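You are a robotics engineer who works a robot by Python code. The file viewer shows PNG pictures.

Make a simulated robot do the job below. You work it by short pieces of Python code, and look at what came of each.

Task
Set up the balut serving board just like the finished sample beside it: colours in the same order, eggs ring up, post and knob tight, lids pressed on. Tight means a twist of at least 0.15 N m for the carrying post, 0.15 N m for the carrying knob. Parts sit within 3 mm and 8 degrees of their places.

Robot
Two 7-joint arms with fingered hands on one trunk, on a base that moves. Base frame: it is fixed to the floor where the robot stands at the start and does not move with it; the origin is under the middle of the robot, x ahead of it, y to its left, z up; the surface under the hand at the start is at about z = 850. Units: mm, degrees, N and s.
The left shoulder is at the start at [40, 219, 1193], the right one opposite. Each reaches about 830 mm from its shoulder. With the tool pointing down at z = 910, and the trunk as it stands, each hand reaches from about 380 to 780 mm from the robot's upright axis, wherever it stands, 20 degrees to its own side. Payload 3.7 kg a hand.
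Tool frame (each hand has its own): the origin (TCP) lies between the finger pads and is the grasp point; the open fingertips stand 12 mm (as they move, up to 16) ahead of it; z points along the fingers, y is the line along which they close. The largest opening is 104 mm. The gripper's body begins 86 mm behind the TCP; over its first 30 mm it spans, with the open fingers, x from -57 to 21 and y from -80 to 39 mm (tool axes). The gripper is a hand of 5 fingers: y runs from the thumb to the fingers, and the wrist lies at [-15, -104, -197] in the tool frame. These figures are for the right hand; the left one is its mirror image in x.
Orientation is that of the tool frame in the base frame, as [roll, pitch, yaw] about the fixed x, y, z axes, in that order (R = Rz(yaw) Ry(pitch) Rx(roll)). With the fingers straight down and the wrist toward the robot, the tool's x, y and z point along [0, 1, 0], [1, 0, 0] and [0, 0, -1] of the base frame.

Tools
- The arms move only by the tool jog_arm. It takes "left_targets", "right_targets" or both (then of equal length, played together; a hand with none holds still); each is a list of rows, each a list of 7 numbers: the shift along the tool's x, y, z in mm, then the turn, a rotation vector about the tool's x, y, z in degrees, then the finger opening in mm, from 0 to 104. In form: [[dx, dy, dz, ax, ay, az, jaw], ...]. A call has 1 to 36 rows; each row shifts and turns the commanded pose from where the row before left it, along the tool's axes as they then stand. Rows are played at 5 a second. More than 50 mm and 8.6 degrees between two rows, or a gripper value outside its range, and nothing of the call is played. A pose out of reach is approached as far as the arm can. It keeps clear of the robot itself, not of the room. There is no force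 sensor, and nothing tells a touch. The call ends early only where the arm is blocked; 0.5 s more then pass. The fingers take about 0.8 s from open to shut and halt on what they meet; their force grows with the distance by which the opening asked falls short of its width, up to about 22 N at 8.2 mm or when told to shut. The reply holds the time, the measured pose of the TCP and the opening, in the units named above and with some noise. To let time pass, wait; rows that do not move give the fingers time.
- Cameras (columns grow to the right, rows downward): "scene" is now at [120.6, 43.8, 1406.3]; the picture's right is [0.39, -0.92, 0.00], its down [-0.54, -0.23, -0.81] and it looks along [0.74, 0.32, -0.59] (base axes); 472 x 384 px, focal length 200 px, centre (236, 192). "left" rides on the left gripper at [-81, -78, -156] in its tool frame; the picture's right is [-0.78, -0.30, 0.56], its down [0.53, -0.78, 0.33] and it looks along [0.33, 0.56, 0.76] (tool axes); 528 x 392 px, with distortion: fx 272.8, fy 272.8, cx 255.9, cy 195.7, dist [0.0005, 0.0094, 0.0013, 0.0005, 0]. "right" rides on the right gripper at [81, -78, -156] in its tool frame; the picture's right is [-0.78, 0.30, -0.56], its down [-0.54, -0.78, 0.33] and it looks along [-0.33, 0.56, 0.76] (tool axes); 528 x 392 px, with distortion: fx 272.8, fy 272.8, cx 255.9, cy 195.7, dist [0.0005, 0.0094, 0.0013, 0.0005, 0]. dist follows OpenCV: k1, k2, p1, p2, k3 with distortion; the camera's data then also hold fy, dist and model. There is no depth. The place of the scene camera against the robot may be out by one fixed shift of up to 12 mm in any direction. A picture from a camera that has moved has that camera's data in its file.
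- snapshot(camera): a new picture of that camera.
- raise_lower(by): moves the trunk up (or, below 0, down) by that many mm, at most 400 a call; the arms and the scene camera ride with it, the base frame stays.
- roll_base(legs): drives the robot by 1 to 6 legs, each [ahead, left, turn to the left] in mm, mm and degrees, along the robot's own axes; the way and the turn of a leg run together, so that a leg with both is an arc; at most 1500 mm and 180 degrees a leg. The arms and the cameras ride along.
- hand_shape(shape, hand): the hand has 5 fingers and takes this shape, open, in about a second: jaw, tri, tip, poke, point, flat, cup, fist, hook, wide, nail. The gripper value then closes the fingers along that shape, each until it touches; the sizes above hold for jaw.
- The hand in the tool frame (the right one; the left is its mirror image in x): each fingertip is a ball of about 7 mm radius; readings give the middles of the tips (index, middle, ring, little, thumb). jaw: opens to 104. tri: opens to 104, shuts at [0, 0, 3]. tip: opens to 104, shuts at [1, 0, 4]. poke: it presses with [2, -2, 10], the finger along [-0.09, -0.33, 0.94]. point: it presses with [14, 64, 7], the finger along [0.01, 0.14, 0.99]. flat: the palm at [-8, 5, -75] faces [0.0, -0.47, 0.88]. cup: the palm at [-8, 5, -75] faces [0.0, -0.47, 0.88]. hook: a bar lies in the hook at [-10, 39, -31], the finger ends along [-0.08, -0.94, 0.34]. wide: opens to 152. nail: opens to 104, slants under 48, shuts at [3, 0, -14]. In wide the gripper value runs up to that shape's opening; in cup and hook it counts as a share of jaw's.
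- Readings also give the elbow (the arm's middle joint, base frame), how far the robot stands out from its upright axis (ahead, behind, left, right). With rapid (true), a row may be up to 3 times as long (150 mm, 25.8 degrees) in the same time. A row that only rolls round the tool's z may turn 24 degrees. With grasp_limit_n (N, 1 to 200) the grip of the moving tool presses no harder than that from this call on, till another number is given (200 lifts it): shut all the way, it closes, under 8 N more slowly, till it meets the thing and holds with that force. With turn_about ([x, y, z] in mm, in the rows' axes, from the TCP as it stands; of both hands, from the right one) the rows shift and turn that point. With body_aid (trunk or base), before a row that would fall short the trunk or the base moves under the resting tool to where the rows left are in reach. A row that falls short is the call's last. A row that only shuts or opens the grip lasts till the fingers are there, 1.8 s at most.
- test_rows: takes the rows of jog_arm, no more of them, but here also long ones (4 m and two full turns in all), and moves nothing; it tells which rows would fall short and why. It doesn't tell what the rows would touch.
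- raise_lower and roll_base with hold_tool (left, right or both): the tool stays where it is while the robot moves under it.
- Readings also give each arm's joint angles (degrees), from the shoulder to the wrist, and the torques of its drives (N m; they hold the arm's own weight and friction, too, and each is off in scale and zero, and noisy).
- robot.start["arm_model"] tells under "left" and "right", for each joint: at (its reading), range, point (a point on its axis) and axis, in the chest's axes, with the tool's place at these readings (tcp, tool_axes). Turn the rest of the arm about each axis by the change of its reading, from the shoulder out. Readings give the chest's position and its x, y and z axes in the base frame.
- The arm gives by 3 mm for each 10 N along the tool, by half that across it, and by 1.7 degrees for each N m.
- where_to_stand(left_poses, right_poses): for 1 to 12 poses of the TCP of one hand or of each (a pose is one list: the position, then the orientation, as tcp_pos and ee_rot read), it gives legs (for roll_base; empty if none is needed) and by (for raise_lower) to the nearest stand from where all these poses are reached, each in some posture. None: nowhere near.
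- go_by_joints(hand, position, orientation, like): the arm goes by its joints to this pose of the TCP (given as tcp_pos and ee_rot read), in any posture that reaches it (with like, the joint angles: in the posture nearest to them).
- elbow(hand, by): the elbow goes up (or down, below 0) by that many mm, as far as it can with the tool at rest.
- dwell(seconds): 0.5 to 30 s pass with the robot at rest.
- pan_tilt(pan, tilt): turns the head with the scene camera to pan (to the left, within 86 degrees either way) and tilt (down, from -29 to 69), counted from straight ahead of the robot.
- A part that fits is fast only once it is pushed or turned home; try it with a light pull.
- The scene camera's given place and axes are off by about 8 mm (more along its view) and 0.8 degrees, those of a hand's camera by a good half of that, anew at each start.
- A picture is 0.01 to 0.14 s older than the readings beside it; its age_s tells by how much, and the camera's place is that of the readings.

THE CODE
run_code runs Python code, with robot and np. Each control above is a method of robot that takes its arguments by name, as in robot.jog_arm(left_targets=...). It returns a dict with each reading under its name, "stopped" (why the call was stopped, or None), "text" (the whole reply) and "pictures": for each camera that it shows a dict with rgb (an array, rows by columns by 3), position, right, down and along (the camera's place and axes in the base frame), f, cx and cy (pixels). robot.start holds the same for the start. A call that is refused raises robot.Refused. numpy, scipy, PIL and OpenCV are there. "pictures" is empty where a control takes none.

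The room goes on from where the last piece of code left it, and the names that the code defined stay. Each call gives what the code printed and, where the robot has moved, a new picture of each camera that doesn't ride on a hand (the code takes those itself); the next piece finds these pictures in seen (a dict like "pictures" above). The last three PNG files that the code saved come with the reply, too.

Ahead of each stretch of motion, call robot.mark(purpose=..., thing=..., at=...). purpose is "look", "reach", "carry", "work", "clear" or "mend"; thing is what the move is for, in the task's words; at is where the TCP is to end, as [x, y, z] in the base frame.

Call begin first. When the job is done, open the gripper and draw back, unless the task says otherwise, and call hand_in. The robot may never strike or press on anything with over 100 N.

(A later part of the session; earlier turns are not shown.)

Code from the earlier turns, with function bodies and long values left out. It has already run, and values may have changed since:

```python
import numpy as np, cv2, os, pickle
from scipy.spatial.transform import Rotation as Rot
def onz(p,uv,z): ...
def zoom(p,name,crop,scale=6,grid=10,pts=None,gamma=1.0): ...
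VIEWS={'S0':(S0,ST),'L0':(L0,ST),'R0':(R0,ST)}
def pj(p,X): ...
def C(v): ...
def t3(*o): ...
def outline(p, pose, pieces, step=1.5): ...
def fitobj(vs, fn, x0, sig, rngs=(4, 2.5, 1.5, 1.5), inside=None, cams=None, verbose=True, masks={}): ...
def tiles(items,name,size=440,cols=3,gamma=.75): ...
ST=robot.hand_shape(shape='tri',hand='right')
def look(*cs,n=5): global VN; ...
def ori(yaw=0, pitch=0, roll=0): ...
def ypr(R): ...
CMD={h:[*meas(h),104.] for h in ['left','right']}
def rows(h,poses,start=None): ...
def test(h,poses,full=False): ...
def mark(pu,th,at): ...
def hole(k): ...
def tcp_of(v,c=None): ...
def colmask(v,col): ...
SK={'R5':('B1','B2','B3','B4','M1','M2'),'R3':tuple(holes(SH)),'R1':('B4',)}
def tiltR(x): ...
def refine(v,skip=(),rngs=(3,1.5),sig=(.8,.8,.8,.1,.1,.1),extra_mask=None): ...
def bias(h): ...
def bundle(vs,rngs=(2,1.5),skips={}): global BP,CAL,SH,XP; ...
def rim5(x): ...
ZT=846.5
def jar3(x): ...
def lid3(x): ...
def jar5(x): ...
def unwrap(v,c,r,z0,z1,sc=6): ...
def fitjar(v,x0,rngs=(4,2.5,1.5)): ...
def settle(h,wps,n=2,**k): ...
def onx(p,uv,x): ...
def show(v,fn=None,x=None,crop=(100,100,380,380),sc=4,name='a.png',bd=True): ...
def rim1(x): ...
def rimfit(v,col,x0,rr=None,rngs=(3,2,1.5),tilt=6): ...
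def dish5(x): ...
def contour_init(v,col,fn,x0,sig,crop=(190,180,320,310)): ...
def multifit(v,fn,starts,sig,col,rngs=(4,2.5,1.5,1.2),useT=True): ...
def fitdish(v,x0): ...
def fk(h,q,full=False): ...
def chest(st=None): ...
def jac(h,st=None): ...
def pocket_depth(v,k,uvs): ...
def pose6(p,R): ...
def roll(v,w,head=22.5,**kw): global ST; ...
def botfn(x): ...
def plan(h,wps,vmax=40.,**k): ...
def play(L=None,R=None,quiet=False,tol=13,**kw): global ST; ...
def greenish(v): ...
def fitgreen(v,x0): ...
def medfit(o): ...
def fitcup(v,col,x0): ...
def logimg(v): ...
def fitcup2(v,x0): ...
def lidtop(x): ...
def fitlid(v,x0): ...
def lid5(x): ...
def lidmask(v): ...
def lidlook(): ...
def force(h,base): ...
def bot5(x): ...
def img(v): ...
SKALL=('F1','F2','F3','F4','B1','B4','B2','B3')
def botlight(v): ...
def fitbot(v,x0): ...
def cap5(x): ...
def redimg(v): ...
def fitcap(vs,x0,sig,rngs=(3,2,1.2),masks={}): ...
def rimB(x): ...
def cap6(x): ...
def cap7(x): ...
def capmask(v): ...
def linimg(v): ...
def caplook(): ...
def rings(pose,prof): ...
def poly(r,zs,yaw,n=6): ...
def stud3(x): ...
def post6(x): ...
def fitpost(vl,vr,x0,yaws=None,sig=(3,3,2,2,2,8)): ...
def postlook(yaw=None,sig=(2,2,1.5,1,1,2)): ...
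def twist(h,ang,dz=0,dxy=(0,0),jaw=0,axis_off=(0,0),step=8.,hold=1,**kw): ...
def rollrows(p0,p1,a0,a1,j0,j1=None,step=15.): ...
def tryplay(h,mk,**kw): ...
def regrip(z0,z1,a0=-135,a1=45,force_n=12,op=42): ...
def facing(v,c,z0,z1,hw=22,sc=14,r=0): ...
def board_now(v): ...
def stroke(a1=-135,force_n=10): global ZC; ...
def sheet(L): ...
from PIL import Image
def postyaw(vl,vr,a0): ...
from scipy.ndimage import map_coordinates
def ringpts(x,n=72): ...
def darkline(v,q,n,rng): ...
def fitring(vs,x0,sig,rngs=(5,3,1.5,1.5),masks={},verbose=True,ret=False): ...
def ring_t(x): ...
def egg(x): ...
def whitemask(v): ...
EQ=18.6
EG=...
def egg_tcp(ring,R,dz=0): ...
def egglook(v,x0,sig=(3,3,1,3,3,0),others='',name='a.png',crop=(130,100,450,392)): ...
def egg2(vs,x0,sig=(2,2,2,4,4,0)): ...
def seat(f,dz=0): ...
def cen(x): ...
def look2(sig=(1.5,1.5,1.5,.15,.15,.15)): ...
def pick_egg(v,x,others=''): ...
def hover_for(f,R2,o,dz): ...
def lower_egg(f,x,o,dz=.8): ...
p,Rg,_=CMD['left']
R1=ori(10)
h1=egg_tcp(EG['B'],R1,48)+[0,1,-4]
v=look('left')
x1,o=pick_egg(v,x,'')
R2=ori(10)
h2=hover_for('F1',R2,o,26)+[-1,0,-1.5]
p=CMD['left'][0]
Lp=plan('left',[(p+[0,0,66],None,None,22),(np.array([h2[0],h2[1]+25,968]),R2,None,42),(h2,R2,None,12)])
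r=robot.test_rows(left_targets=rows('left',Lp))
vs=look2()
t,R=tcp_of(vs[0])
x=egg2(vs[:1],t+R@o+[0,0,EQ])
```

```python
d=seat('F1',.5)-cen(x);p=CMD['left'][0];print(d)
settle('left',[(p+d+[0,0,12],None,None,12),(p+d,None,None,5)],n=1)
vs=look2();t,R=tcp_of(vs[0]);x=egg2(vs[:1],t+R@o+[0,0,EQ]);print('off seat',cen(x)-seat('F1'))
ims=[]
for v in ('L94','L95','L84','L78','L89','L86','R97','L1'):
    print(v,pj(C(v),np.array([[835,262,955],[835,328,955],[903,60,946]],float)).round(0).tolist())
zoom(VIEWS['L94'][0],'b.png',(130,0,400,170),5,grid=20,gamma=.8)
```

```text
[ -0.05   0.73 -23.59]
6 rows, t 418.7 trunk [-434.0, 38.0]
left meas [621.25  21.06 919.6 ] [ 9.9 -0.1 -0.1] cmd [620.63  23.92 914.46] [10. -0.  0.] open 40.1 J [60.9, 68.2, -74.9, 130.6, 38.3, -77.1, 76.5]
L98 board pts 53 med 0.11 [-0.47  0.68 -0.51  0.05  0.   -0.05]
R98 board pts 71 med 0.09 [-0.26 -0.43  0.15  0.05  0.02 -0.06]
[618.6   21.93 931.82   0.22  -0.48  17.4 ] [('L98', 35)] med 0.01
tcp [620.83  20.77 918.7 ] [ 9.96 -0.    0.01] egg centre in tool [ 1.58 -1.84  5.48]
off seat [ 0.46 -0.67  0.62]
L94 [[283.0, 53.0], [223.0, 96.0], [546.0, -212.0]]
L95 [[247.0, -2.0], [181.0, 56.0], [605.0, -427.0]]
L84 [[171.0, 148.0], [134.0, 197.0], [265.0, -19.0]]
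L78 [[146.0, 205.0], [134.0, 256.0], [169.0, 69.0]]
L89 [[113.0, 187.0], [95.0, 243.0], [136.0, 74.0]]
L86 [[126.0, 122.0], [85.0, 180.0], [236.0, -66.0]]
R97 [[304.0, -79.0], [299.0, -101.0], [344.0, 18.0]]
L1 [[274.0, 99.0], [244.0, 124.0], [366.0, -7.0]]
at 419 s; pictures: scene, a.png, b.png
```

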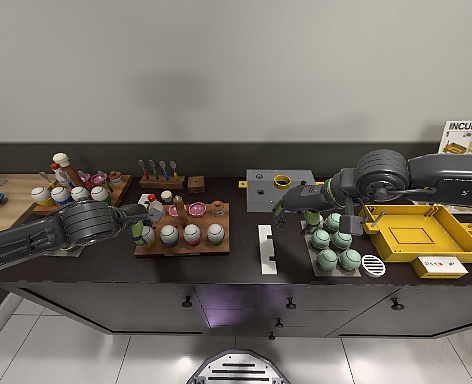

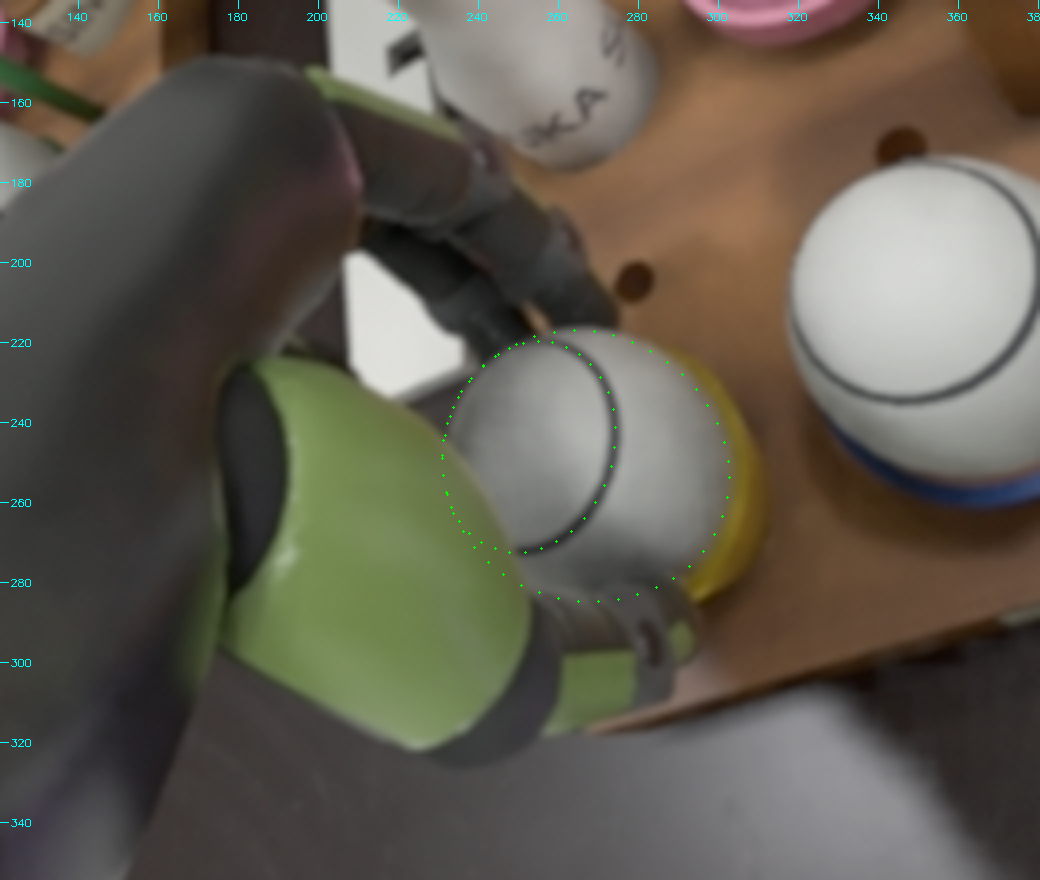

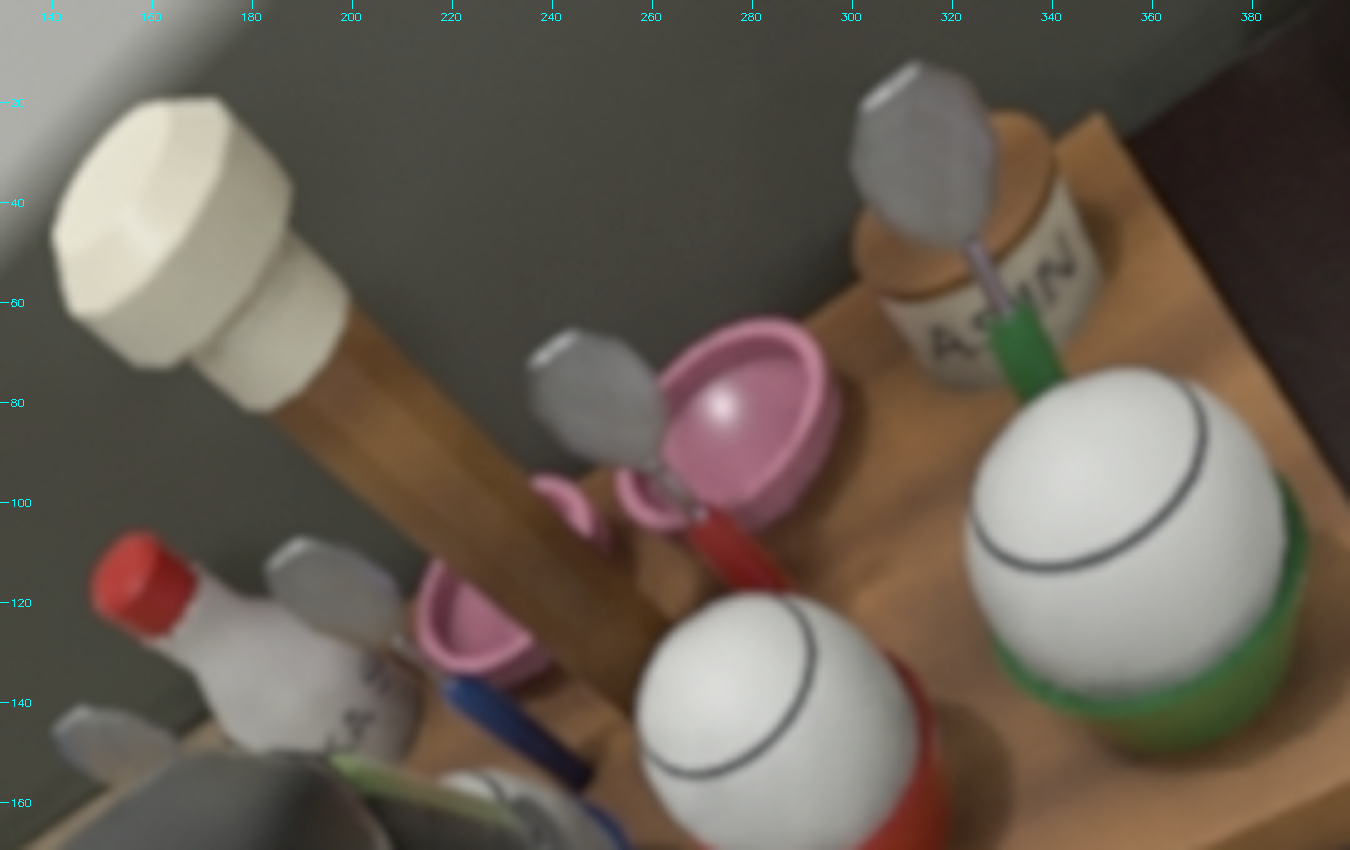

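```python
cand=[]
P=np.array([[903,w,z] for w in (-15,135) for z in (865,970)],float)
for v in VIEWS:
    if v[0]=='S': continue
    c=C(v)
    if ((P-c['position'])@c['along']).min()<50: continue
    uv=pj(c,P);ins=((uv>0)&(uv<[528,392])).all(1).mean()
    if ins>=.75: cand.append((np.linalg.norm(c['position']-P.mean(0)).round(),v,c['position'].round(),ins))
cand.sort(key=lambda a:a[0]);print(cand[:24])
def crops(vs,P,name,size=480,cols=3,fn=None):
    ims=[]
    for v in vs:
        uv=pj(C(v),P);c=(uv.min(0)+uv.max(0))/2;hw=(uv.max(0)-uv.min(0)).max()/2*1.1;sc=size/2/hw;A=np.array([[sc,0,size/2-sc*c[0]],[0,sc,size/2-sc*c[1]]])
        im=cv2.warpAffine((255*(VIEWS[v][0]['rgb']/255.)**.7).astype(np.uint8),A,(size,size),flags=cv2.INTER_CUBIC)
        if fn is not None:
            for a in fn(v)@A[:,:2].T+A[:,2]: cv2.circle(im,(int(round(a[0])),int(round(a[1]))),1,(0,255,255),-1)
        cv2.putText(im,v,(5,18),0,.6,(255,255,0),2);ims.append(im)
    while len(ims)%cols: ims.append(ims[0]*0)
    Image.fromarray(np.vstack([np.hstack(ims[i:i+cols]) for i in range(0,len(ims),cols)])).save(name)
crops([c[1] for c in cand[:12]],P,'a.png',size=400,cols=4)
```

```text
[(np.float64(316.0), 'R18', array([ 623.,   28., 1060.]), np.float64(0.75)), (np.float64(320.0), 'L49', array([ 640.,  -45., 1067.]), np.float64(1.0)), (np.float64(328.0), 'L48', array([ 639.,  -43., 1083.]), np.float64(1.0)), (np.float64(337.0), 'L47', array([ 643.,  -47., 1102.]), np.float64(1.0)), (np.float64(345.0), 'L56', array([ 641.,  -47., 1115.]), np.float64(1.0)), (np.float64(346.0), 'L55', array([ 641.,  -48., 1116.]), np.float64(1.0)), (np.float64(346.0), 'L57', array([ 641.,  -46., 1117.]), np.float64(1.0)), (np.float64(350.0), 'L53', array([ 644.,  -49., 1126.]), np.float64(1.0)), (np.float64(352.0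), 'L54', array([ 641.,  -47., 1127.]), np.float64(1.0)), (np.float64(365.0), 'L52', array([ 642.,  -48., 1148.]), np.float64(1.0)), (np.float64(403.0), 'L98', array([ 557.,  -71., 1078.]), np.float64(0.75)), (np.float64(408.0), 'L93', array([ 596., -154., 1081.]), np.float64(0.75)), (np.float64(409.0), 'L66', array([ 667., -178., 1151.]), np.float64(1.0)), (np.float64(412.0), 'L62', array([ 664., -179., 1154.]), np.float64(1.0)), (np.float64(413.0), 'L97', array([ 557.,  -71., 1101.]), np.float64(0.75)), (np.float64(415.0), 'L61', array([ 665., -179., 1159.]), np.float64(1.0)), (np.float64(418.0), 'L92', array([ 596., -152., 1107.]), np.float64(0.75)), (np.float64(420.0), 'R7', array([ 504.,   73., 1050.]), np.float64(0.75)), (np.float64(421.0), 'L60', array([ 668., -174., 1177.]), np.float64(1.0)), (np.float64(426.0), 'R6', array([ 504.,   73., 1066.]), np.float64(1.0)), (np.float64(428.0), 'R37', array([ 501.,    4., 1054.]), np.float64(0.75)), (np.float64(432.0), 'R5', array([ 499.,   77., 1070.]), np.float64(1.0)), (np.float64(433.0), 'R36', array([ 501.,    3., 1069.]), np.float64(0.75)), (np.float64(435.0), 'R35', array([ 503.,    7., 1081.]), np.float64(0.75))]
at 419 s; pictures: a.png
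```

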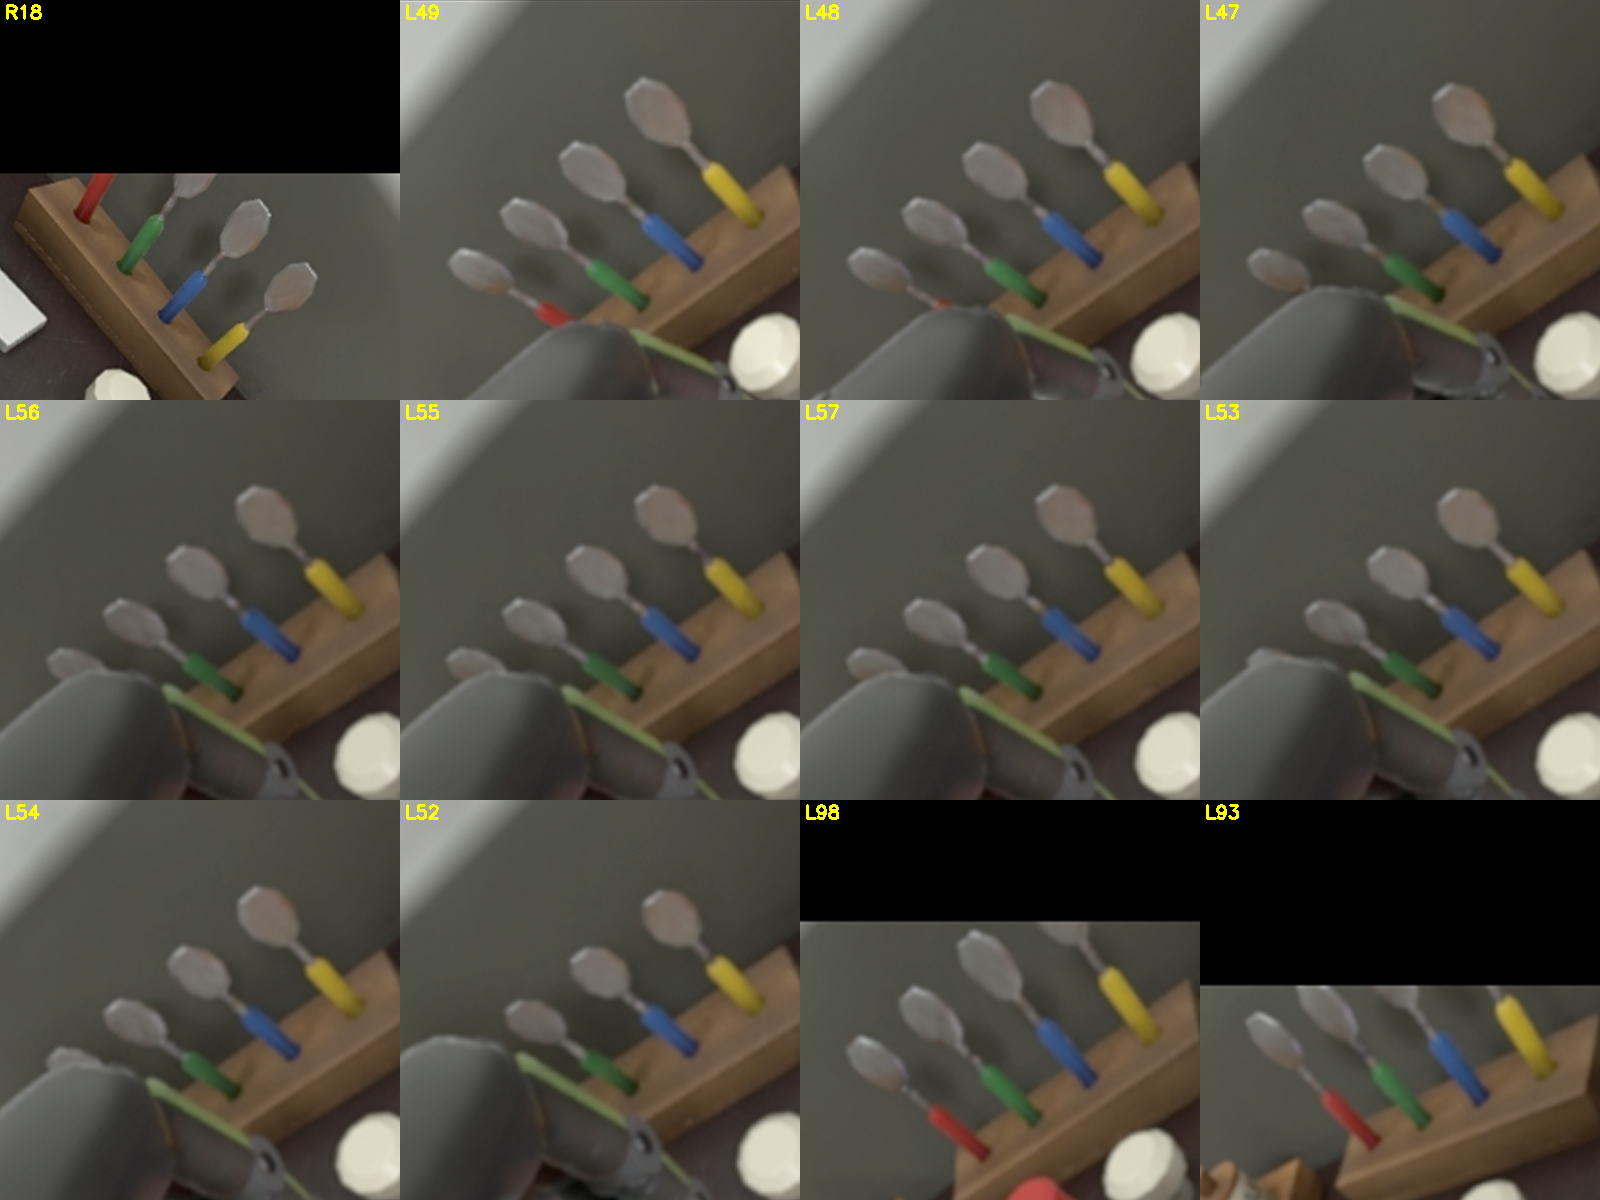

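```python
SPN=[4.5,37,11.5,19,2.5,1.6]   # handle r, bowl centre over handle top, half width, half height, thickness, neck r
def bowlpts(yaw,hb,a,b,t,n=10):
    an=np.arange(n)*2*np.pi/n;P=np.vstack([np.c_[np.full(n,s*t/2),a*np.cos(an),hb+b*np.sin(an)] for s in (-1,1)])
    return P@Rot.from_euler('z',yaw,degrees=True).as_matrix().T
def spoonfn(Lh):
    def fn(x):
        r,hb,a,b,t,rn=x[6:12] if len(x)>6 else SPN
        return x[:5],[([(r,-Lh),(r,-.8),(r-.8,0)],False),(bowlpts(x[5],hb,a,b,t),False),([(rn,0),(rn,hb-b*.95)],False)]
    return fn
SP0={'red':(906,119),'green':(903,79),'blue':(900,39),'yellow':(896,0)}
SV={'red':['L49','L98','R5','R89','L78','L93'],'green':['L49','L98','R5','R89','L78','L56','R35'],'blue':['R18','L49','L98','R5','R89','L56','L66'],'yellow':['R18','L49','R5','R89','L56','L66','L52']}
SP={};it=[]
for c in SP0:
    x=fitobj(SV[c],spoonfn(37),[*SP0[c],909,0,0,-4.5]+SPN,[3,3,2,3,3,8,.5,3,2,2,1,.3],rngs=(3,2,1.2,1.));SP[c]=x;it+=[(v,*spoonfn(37)(x)) for v in SV[c][:5]]
tiles(it,'a.png',size=320,cols=5)
```

```text
[905.09 119.59 909.78   0.13   0.53 -11.14   4.72  36.94  10.97  16.12   3.02   1.86] n 501 med 0.25 sd [0.11 0.06 0.16 0.12 0.21]
[902.74  79.79 909.51  -0.11   0.46 -12.71   4.9   37.04  11.36  16.31   2.16   1.8 ] n 623 med 0.23 sd [0.12 0.05 0.16 0.09 0.23]
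[899.27  39.8  909.86  -0.13   0.63  -9.57   4.9   36.97  11.09  16.13   1.82   1.78] n 751 med 0.22 sd [0.09 0.03 0.14 0.07 0.17]
[896.32  -0.03 909.69  -0.14   0.71  -4.52   4.87  37.27  11.03  16.4    0.49   1.68] n 682 med 0.23 sd [0.09 0.03 0.15 0.06 0.17]
at 419 s; pictures: a.png
```

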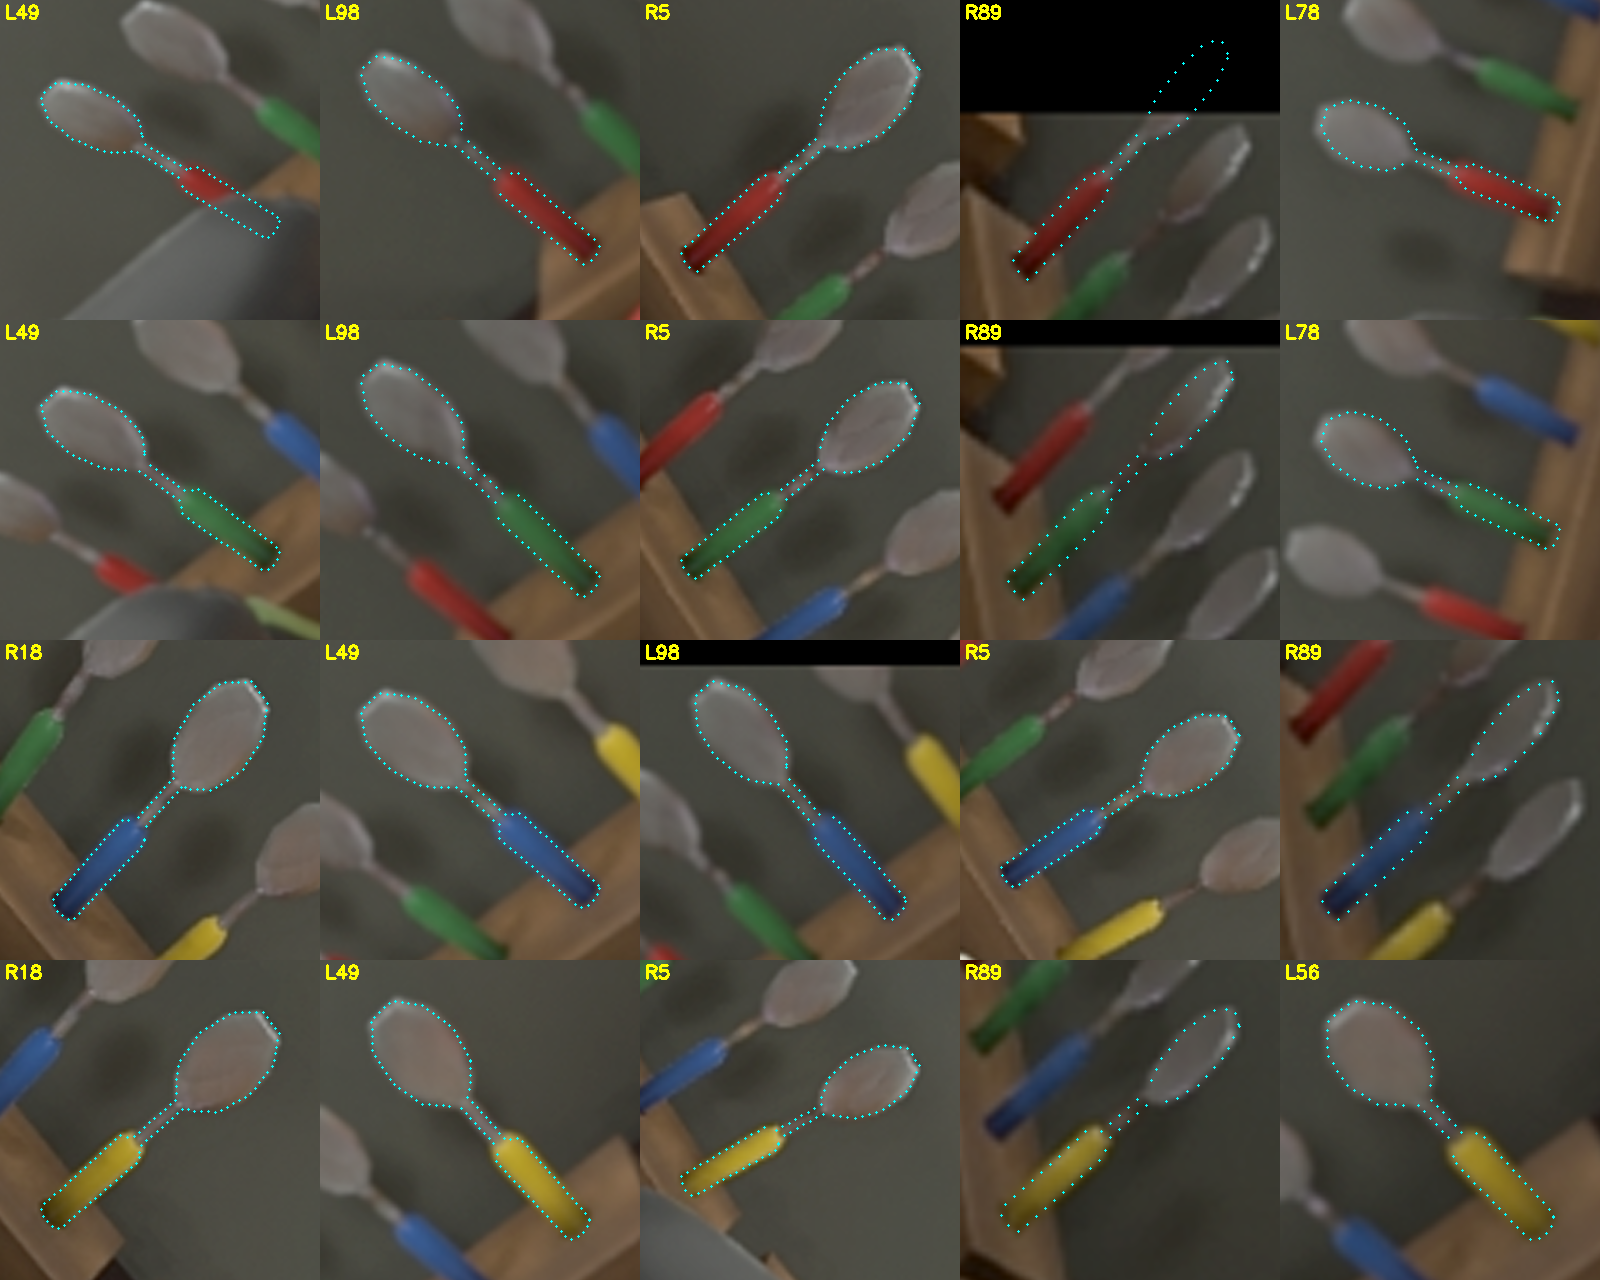

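```python
SPN=[4.85,37,11.1,16.2,2.2,1.75]
print('wall foot',[onz(C(v),uv,ZT).round(1) for v,uv in (('L94',(358,26)),('L94',(386,3)),('R89',(334,120)),('R89',(340,139)))])
it=[];SS={}
for c,w,vv in (('green',264,['L94','L1','L84','L58']),('red',330,['L94','L1','L58','L95']),('blue',396,['L94','L1','L58','L95'])):
    P0=t3(('L94',{'green':(332,63),'red':(270,103),'blue':(221,137)}[c]),('L1',{'green':(300,100),'red':(270,125),'blue':(242,148)}[c]));P0=P0[0] if isinstance(P0,tuple) else P0;print(c,P0)
    x=fitobj(vv,spoonfn(18),[*P0[:3],0,0,0]+SPN,[3,3,3,2,2,10,0,0,0,0,0,0],rngs=(3,2,1.2,1.));SS[c]=x;it+=[(v,*spoonfn(18)(x)) for v in vv]
tiles(it,'a.png',size=300,cols=4)
def wl(v): return np.vstack([pj(C(v),np.array([[vv,w,z] for w in np.arange(-100,200,6.)])) for vv,z in ((950,ZT),(950,1000))])
zoom(VIEWS['L49'][0],'b.png',(0,0,400,220),3,grid=20,gamma=.7,pts=wl('L49'))
zoom(VIEWS['R89'][0],'c.png',(250,0,528,200),4,grid=20,gamma=.6,pts=np.vstack([pj(C('R89'),np.array([[vv,w,z] for w in np.arange(-300,200,6.)])) for vv,z in ((950,ZT),(950,1000))]))
```

```text
wall foot [array([946. , 189.4, 846.5]), array([951.7, 153.7, 846.5]), array([940.4, -97.6, 846.5]), array([ 945. , -142.3,  846.5])]
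green [877.93 231.96 878.78]
[876.9  232.65 882.69  -1.13   0.46  -5.4    4.85  37.    11.1   16.2    2.2    1.75] n 141 med 0.45 sd [0.36 0.09 0.39 0.17 0.35]
red [819.74 293.89 930.1 ]
[824.55 295.69 922.6    0.52  -0.35 -20.06   4.85  37.    11.1   16.2    2.2    1.75] n 218 med 0.37 sd [0.28 0.1  0.21 0.15 0.33]
blue [829.45 363.34 919.03]
[831.58 364.42 915.46  -0.41   0.22  -5.8    4.85  37.    11.1   16.2    2.2    1.75] n 287 med 0.28 sd [0.16 0.12 0.14 0.23 0.28]
at 419 s; pictures: a.png, b.png, c.png
```

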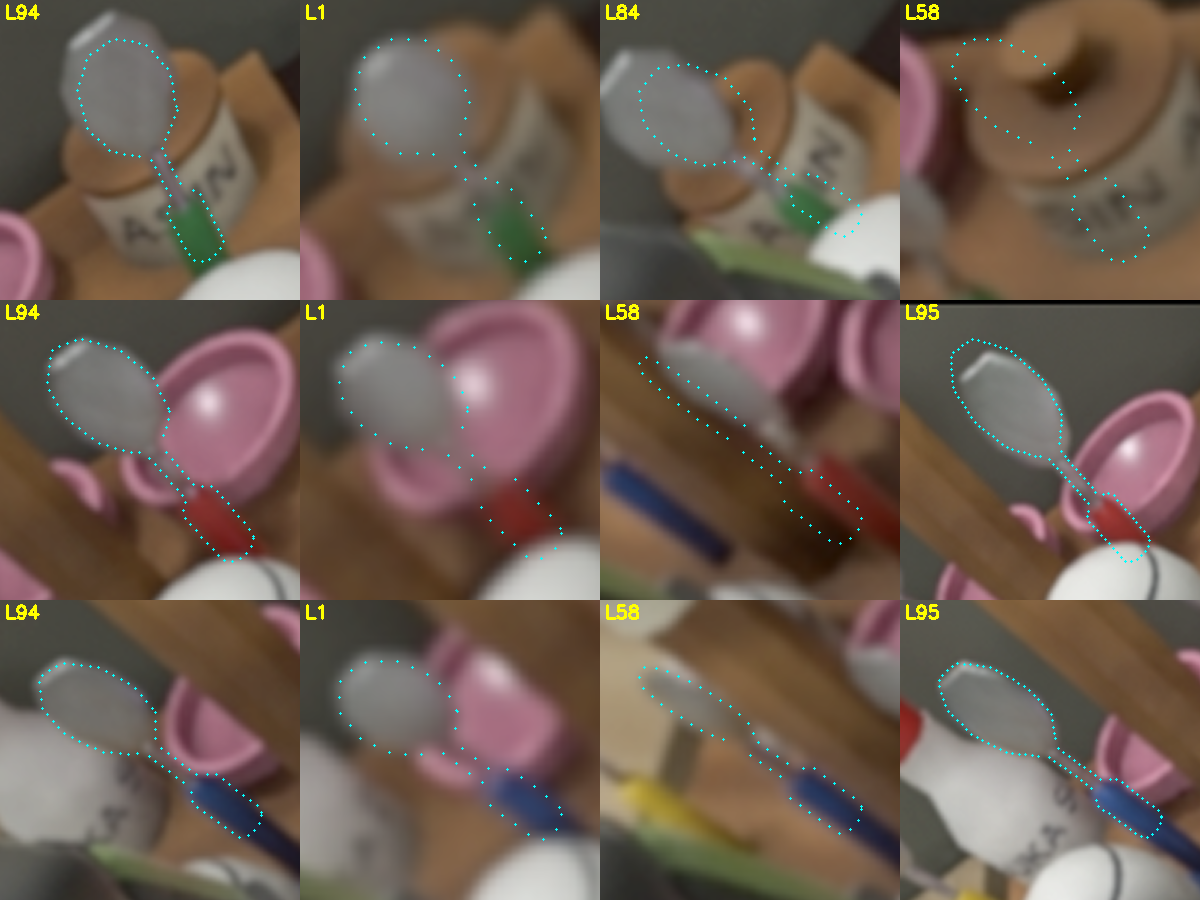

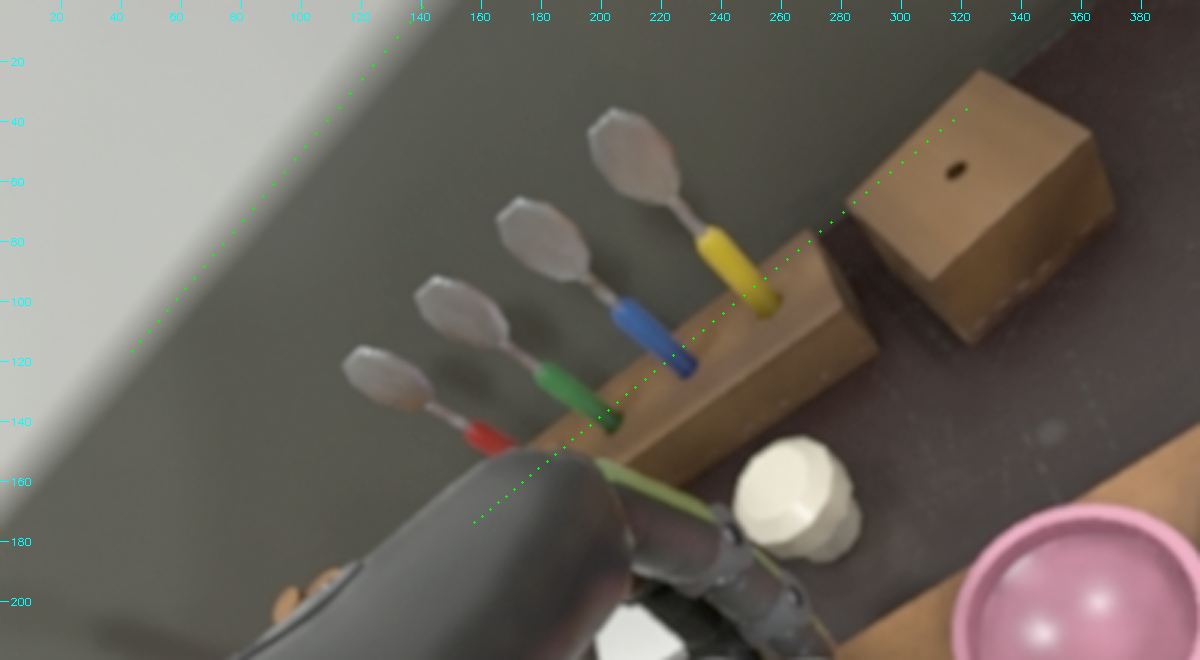

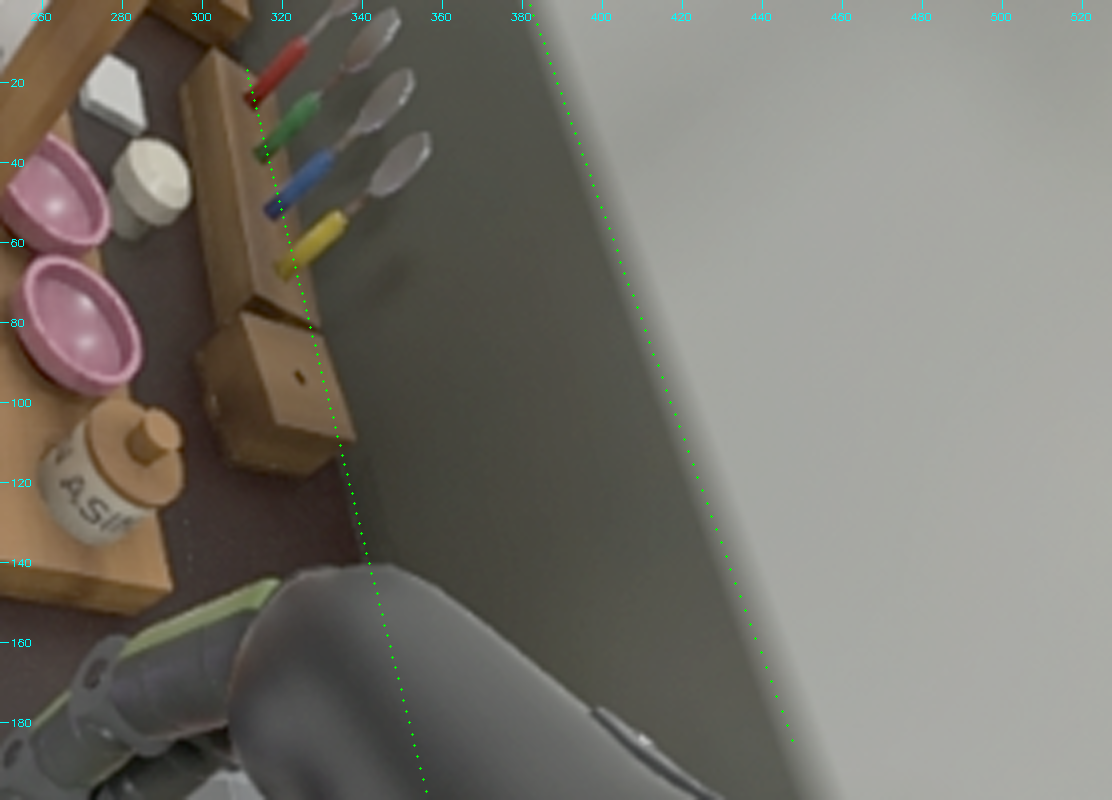

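```python
it=[]
for c,w,vv in (('green',232.5,['L94','L1','L84','L58','L78']),('red',298.5,['L94','L1','L58','L95','L84']),('blue',364.4,['L94','L1','L58','L95','L45'])):
    x=fitobj(vv,spoonfn(18),[831,w,915.5,0,0,0]+SPN,[3,2,2,1,1,10,0,0,0,0,0,0],rngs=(4,3,2,1.2,1.));SS[c]=x;it+=[(v,*spoonfn(18)(x)) for v in vv]
tiles(it,'a.png',size=300,cols=5)
# wall paint line
obs=[]
for v in ('L49','R89','S75','L94','L1','R18','L66','L58','S1','R5','L52','L61'):
    if v not in VIEWS: continue
    c=C(v);g=VIEWS[v][0]['rgb'].astype(float).mean(2);zs=np.arange(940,1070,.5);row=[]
    for w in np.arange(-300,400,20.):
        Q=np.c_[np.full(len(zs),950.),np.full(len(zs),w),zs]
        if ((Q-c['position'])@c['along']).min()<60: continue
        uv=pj(c,Q)
        if not((uv>2)&(uv<[g.shape[1]-3,g.shape[0]-3])).all(): continue
        pr=map_coordinates(g,[uv[:,1],uv[:,0]],order=1);a,b=pr[:40],pr[-40:]
        if a.std()>3 or b.std()>3 or b.mean()-a.mean()<40: continue
        m=(a.mean()+b.mean())/2;k=np.where(pr>m)[0][0]
        if (pr[k:]>m-3).all(): row.append((w,zs[k]))
    if len(row)>2:
        row=np.array(row);z=np.median(row[:,1]);sl=(z-c['position'][2])/(950-c['position'][0]);print(v,len(row),z,row[:,1].std().round(1),round(sl,2));obs.append((sl,z))
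obs=np.array(obs);A=np.c_[np.ones(len(obs)),-obs[:,0]];print('z, dv',np.linalg.lstsq(A,obs[:,1],rcond=None)[0])
```

```text
[835.01 232.65 915.27  -0.4    0.1   -3.72   4.85  37.    11.1   16.2    2.2    1.75] n 287 med 0.33 sd [0.12 0.05 0.12 0.09 0.19]
[833.02 298.47 915.     0.13   0.58  -7.09   4.85  37.    11.1   16.2    2.2    1.75] n 308 med 0.37 sd [0.14 0.07 0.11 0.12 0.23]
[830.71 363.68 915.8   -1.15   1.21  -5.27   4.85  37.    11.1   16.2    2.2    1.75] n 356 med 0.33 sd [0.14 0.08 0.12 0.14 0.21]
R89 13 1002.5 0.2 -0.31
S75 15 1009.0 0.4 -0.59
L1 5 1008.5 0.0 -0.52
S1 30 1008.5 1.2 -0.55
L52 6 1007.0 0.2 -0.46
z, dv [995.56  23.76]
at 419 s; pictures: a.png
```

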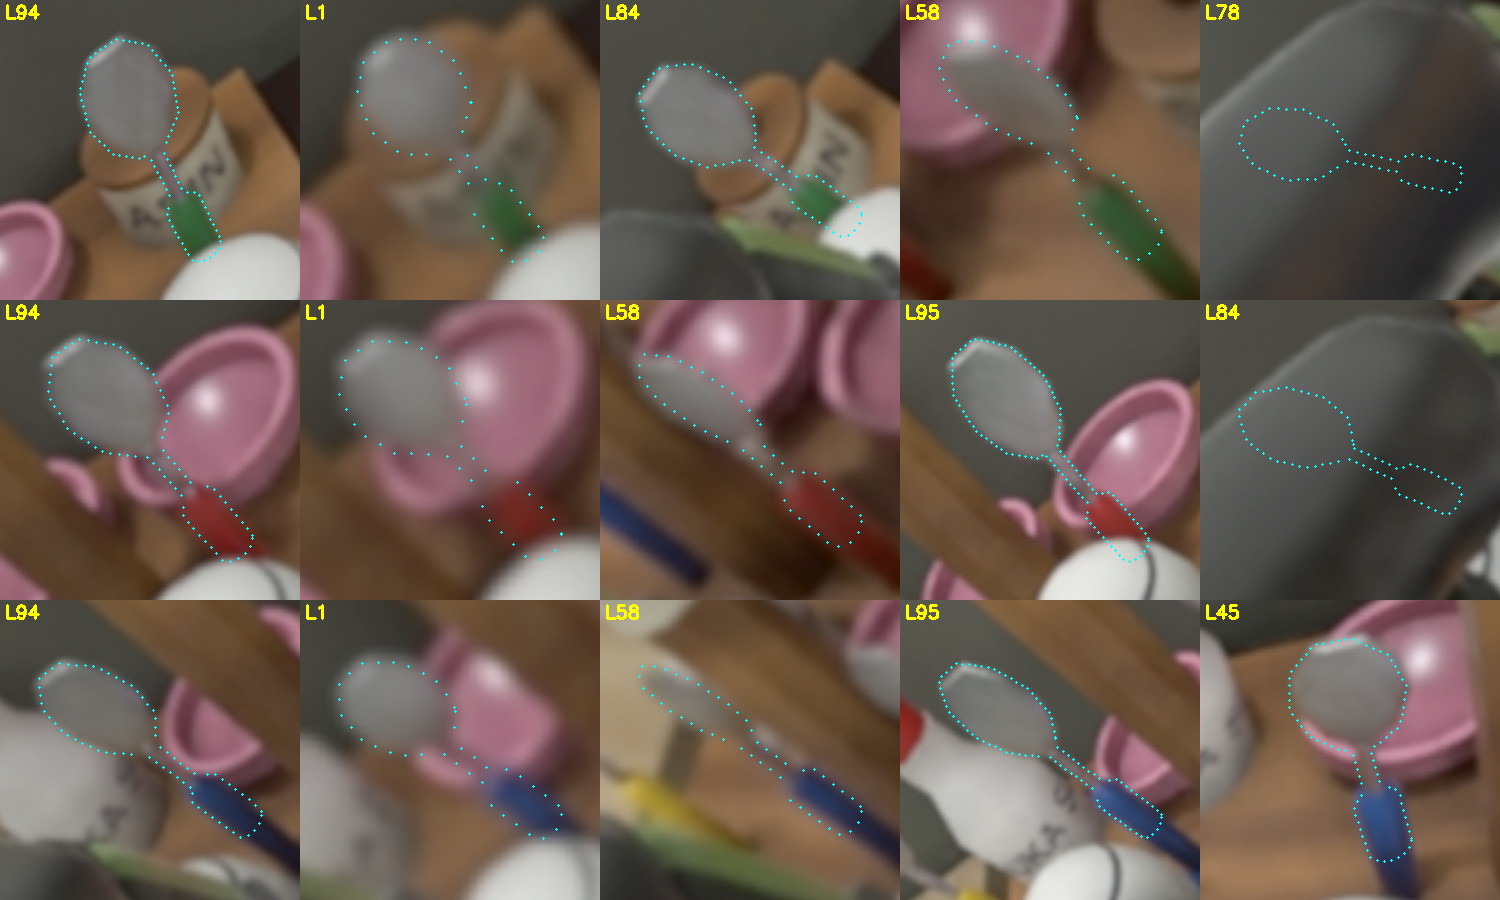

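```python
xc=fitobj(['L92','L97','L98'],lambda y:(list(y[:3])+[0,0],[([(y[3],0),(y[3],-12)],True)]),[*hole('B1')[:2],975,11],[2,2,10,2],rngs=(8,5,3,1.5),inside=lambda v:colmask(v,'red'))
SOFF=np.array([0,-.3,8.])
def bowl(x): return x[:3]+tiltR(x)@[0,0,SPN[1]]
for c in SP: SP[c]=np.r_[SP[c][:3],0,0,-4.2]
Rs={'green':ori(-4.2,5,0),'red':ori(-4.2,5,35),'blue':ori(-4.2,5,-6),'yellow':ori(-4.2,5,0)}
Mh={'green':'M4','red':'M3','blue':'M2','yellow':'M1'}
Rb=Rot.from_euler('z',6.5,degrees=True).as_matrix()
for c in Rs:
    R1=Rs[c];g=bowl(SP[c])-R1@SOFF;R2=Rb@R1;g2=hole(Mh[c])+[0,0,44.5+37]-R2@SOFF
    test('left',[(g+[0,0,60],R1),(g,R1),(g+[0,0,80],R1),(g2+[0,0,70],R2),(g2,R2)])
```

```text
[729.22  25.71 981.18  11.44] n 17 med 0.52 sd [1.35 1.31 1.6  1.84]
left every row is in reach
left fingertips at the last pose, as now bent (base frame): [[722.0, 101.0, 964.0], [715.0, 117.0, 964.0], [674.0, 118.0, 1029.0], [668.0, 127.0, 1033.0], [667.0, 86.0, 960.0]]
left every row is in reach
left fingertips at the last pose, as now bent (base frame): [[695.0, 161.0, 958.0], [688.0, 173.0, 967.0], [665.0, 136.0, 1030.0], [661.0, 141.0, 1041.0], [641.0, 143.0, 959.0]]
left every row is in reach
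left fingertips at the last pose, as now bent (base frame): [[666.0, 221.0, 964.0], [659.0, 237.0, 962.0], [615.0, 244.0, 1025.0], [609.0, 254.0, 1029.0], [611.0, 206.0, 959.0]]
left every row is in reach
left fingertips at the last pose, as now bent (base frame): [[638.0, 281.0, 963.0], [631.0, 296.0, 963.0], [590.0, 297.0, 1028.0], [584.0, 307.0, 1033.0], [584.0, 265.0, 959.0]]
at 419 s; pictures: scene
```

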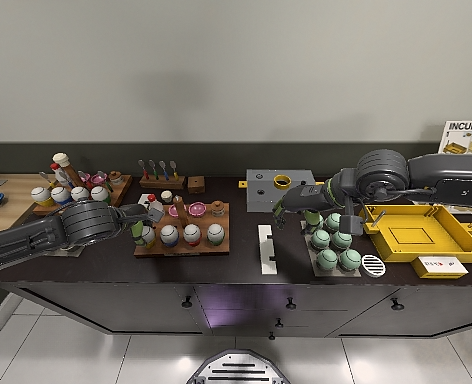

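```python
p,Rg,_=CMD['left'];mark('clear','egg',p+[0,0,55])
play(L=[(p+[-.3,.5,-.5],Rg,58)],quiet=True)
c='green';R1=Rs[c];h1=bowl(SP[c])-R1@SOFF+[-2,1,38]
mark('reach','green spoon',h1)
Lp=plan('left',[(p+[0,0,50],None,58,24),(np.array([650,40,1028]),ori(7,1),45),(h1+[-45,-5,32],R1,26),(h1,R1,24,18)])
r=robot.test_rows(left_targets=rows('left',Lp));print(len(Lp),r['text'][:100]);assert 'every row is in reach' in r['text']
play(L=Lp+[Lp[-1]])
vs=look('left','right');SK[vs[1]]=SKALL;refine(vs[1],SKALL)
v=vs[0];t,R=tcp_of(v);print(t,ypr(R))
zoom(VIEWS[v][0],'a.png',(130,100,450,392),4,grid=20,gamma=.7,pts=np.vstack([a for k in SP for a,_ in outline(C(v),*spoonfn(38)(SP[k]),3)]))
zoom(VIEWS[vs[1]][0],'b.png',(280,0,420,100),8,grid=20,gamma=.6)
```

```text
15 every row is in reach
left fingertips at the last pose, as now bent (base frame): [[838.0, 421.0, 99
16 rows, t 423.6 trunk [-434.0, 38.0]
left meas [900.92  79.81 995.  ] [-4.2  4.7  0. ] cmd [900.35  80.82 992.5 ] [-4.2  5.  -0. ] open 25.8 J [78.2, 37.9, -66.1, 55.5, 64.5, -57.0, 12.3]
R99 board pts 75 med 0.12 [-0.15 -0.15  0.05  0.    0.01 -0.03]
[902.    79.63 996.42] [-4.19  4.73  0.11]
at 424 s; pictures: scene, a.png, b.png
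```

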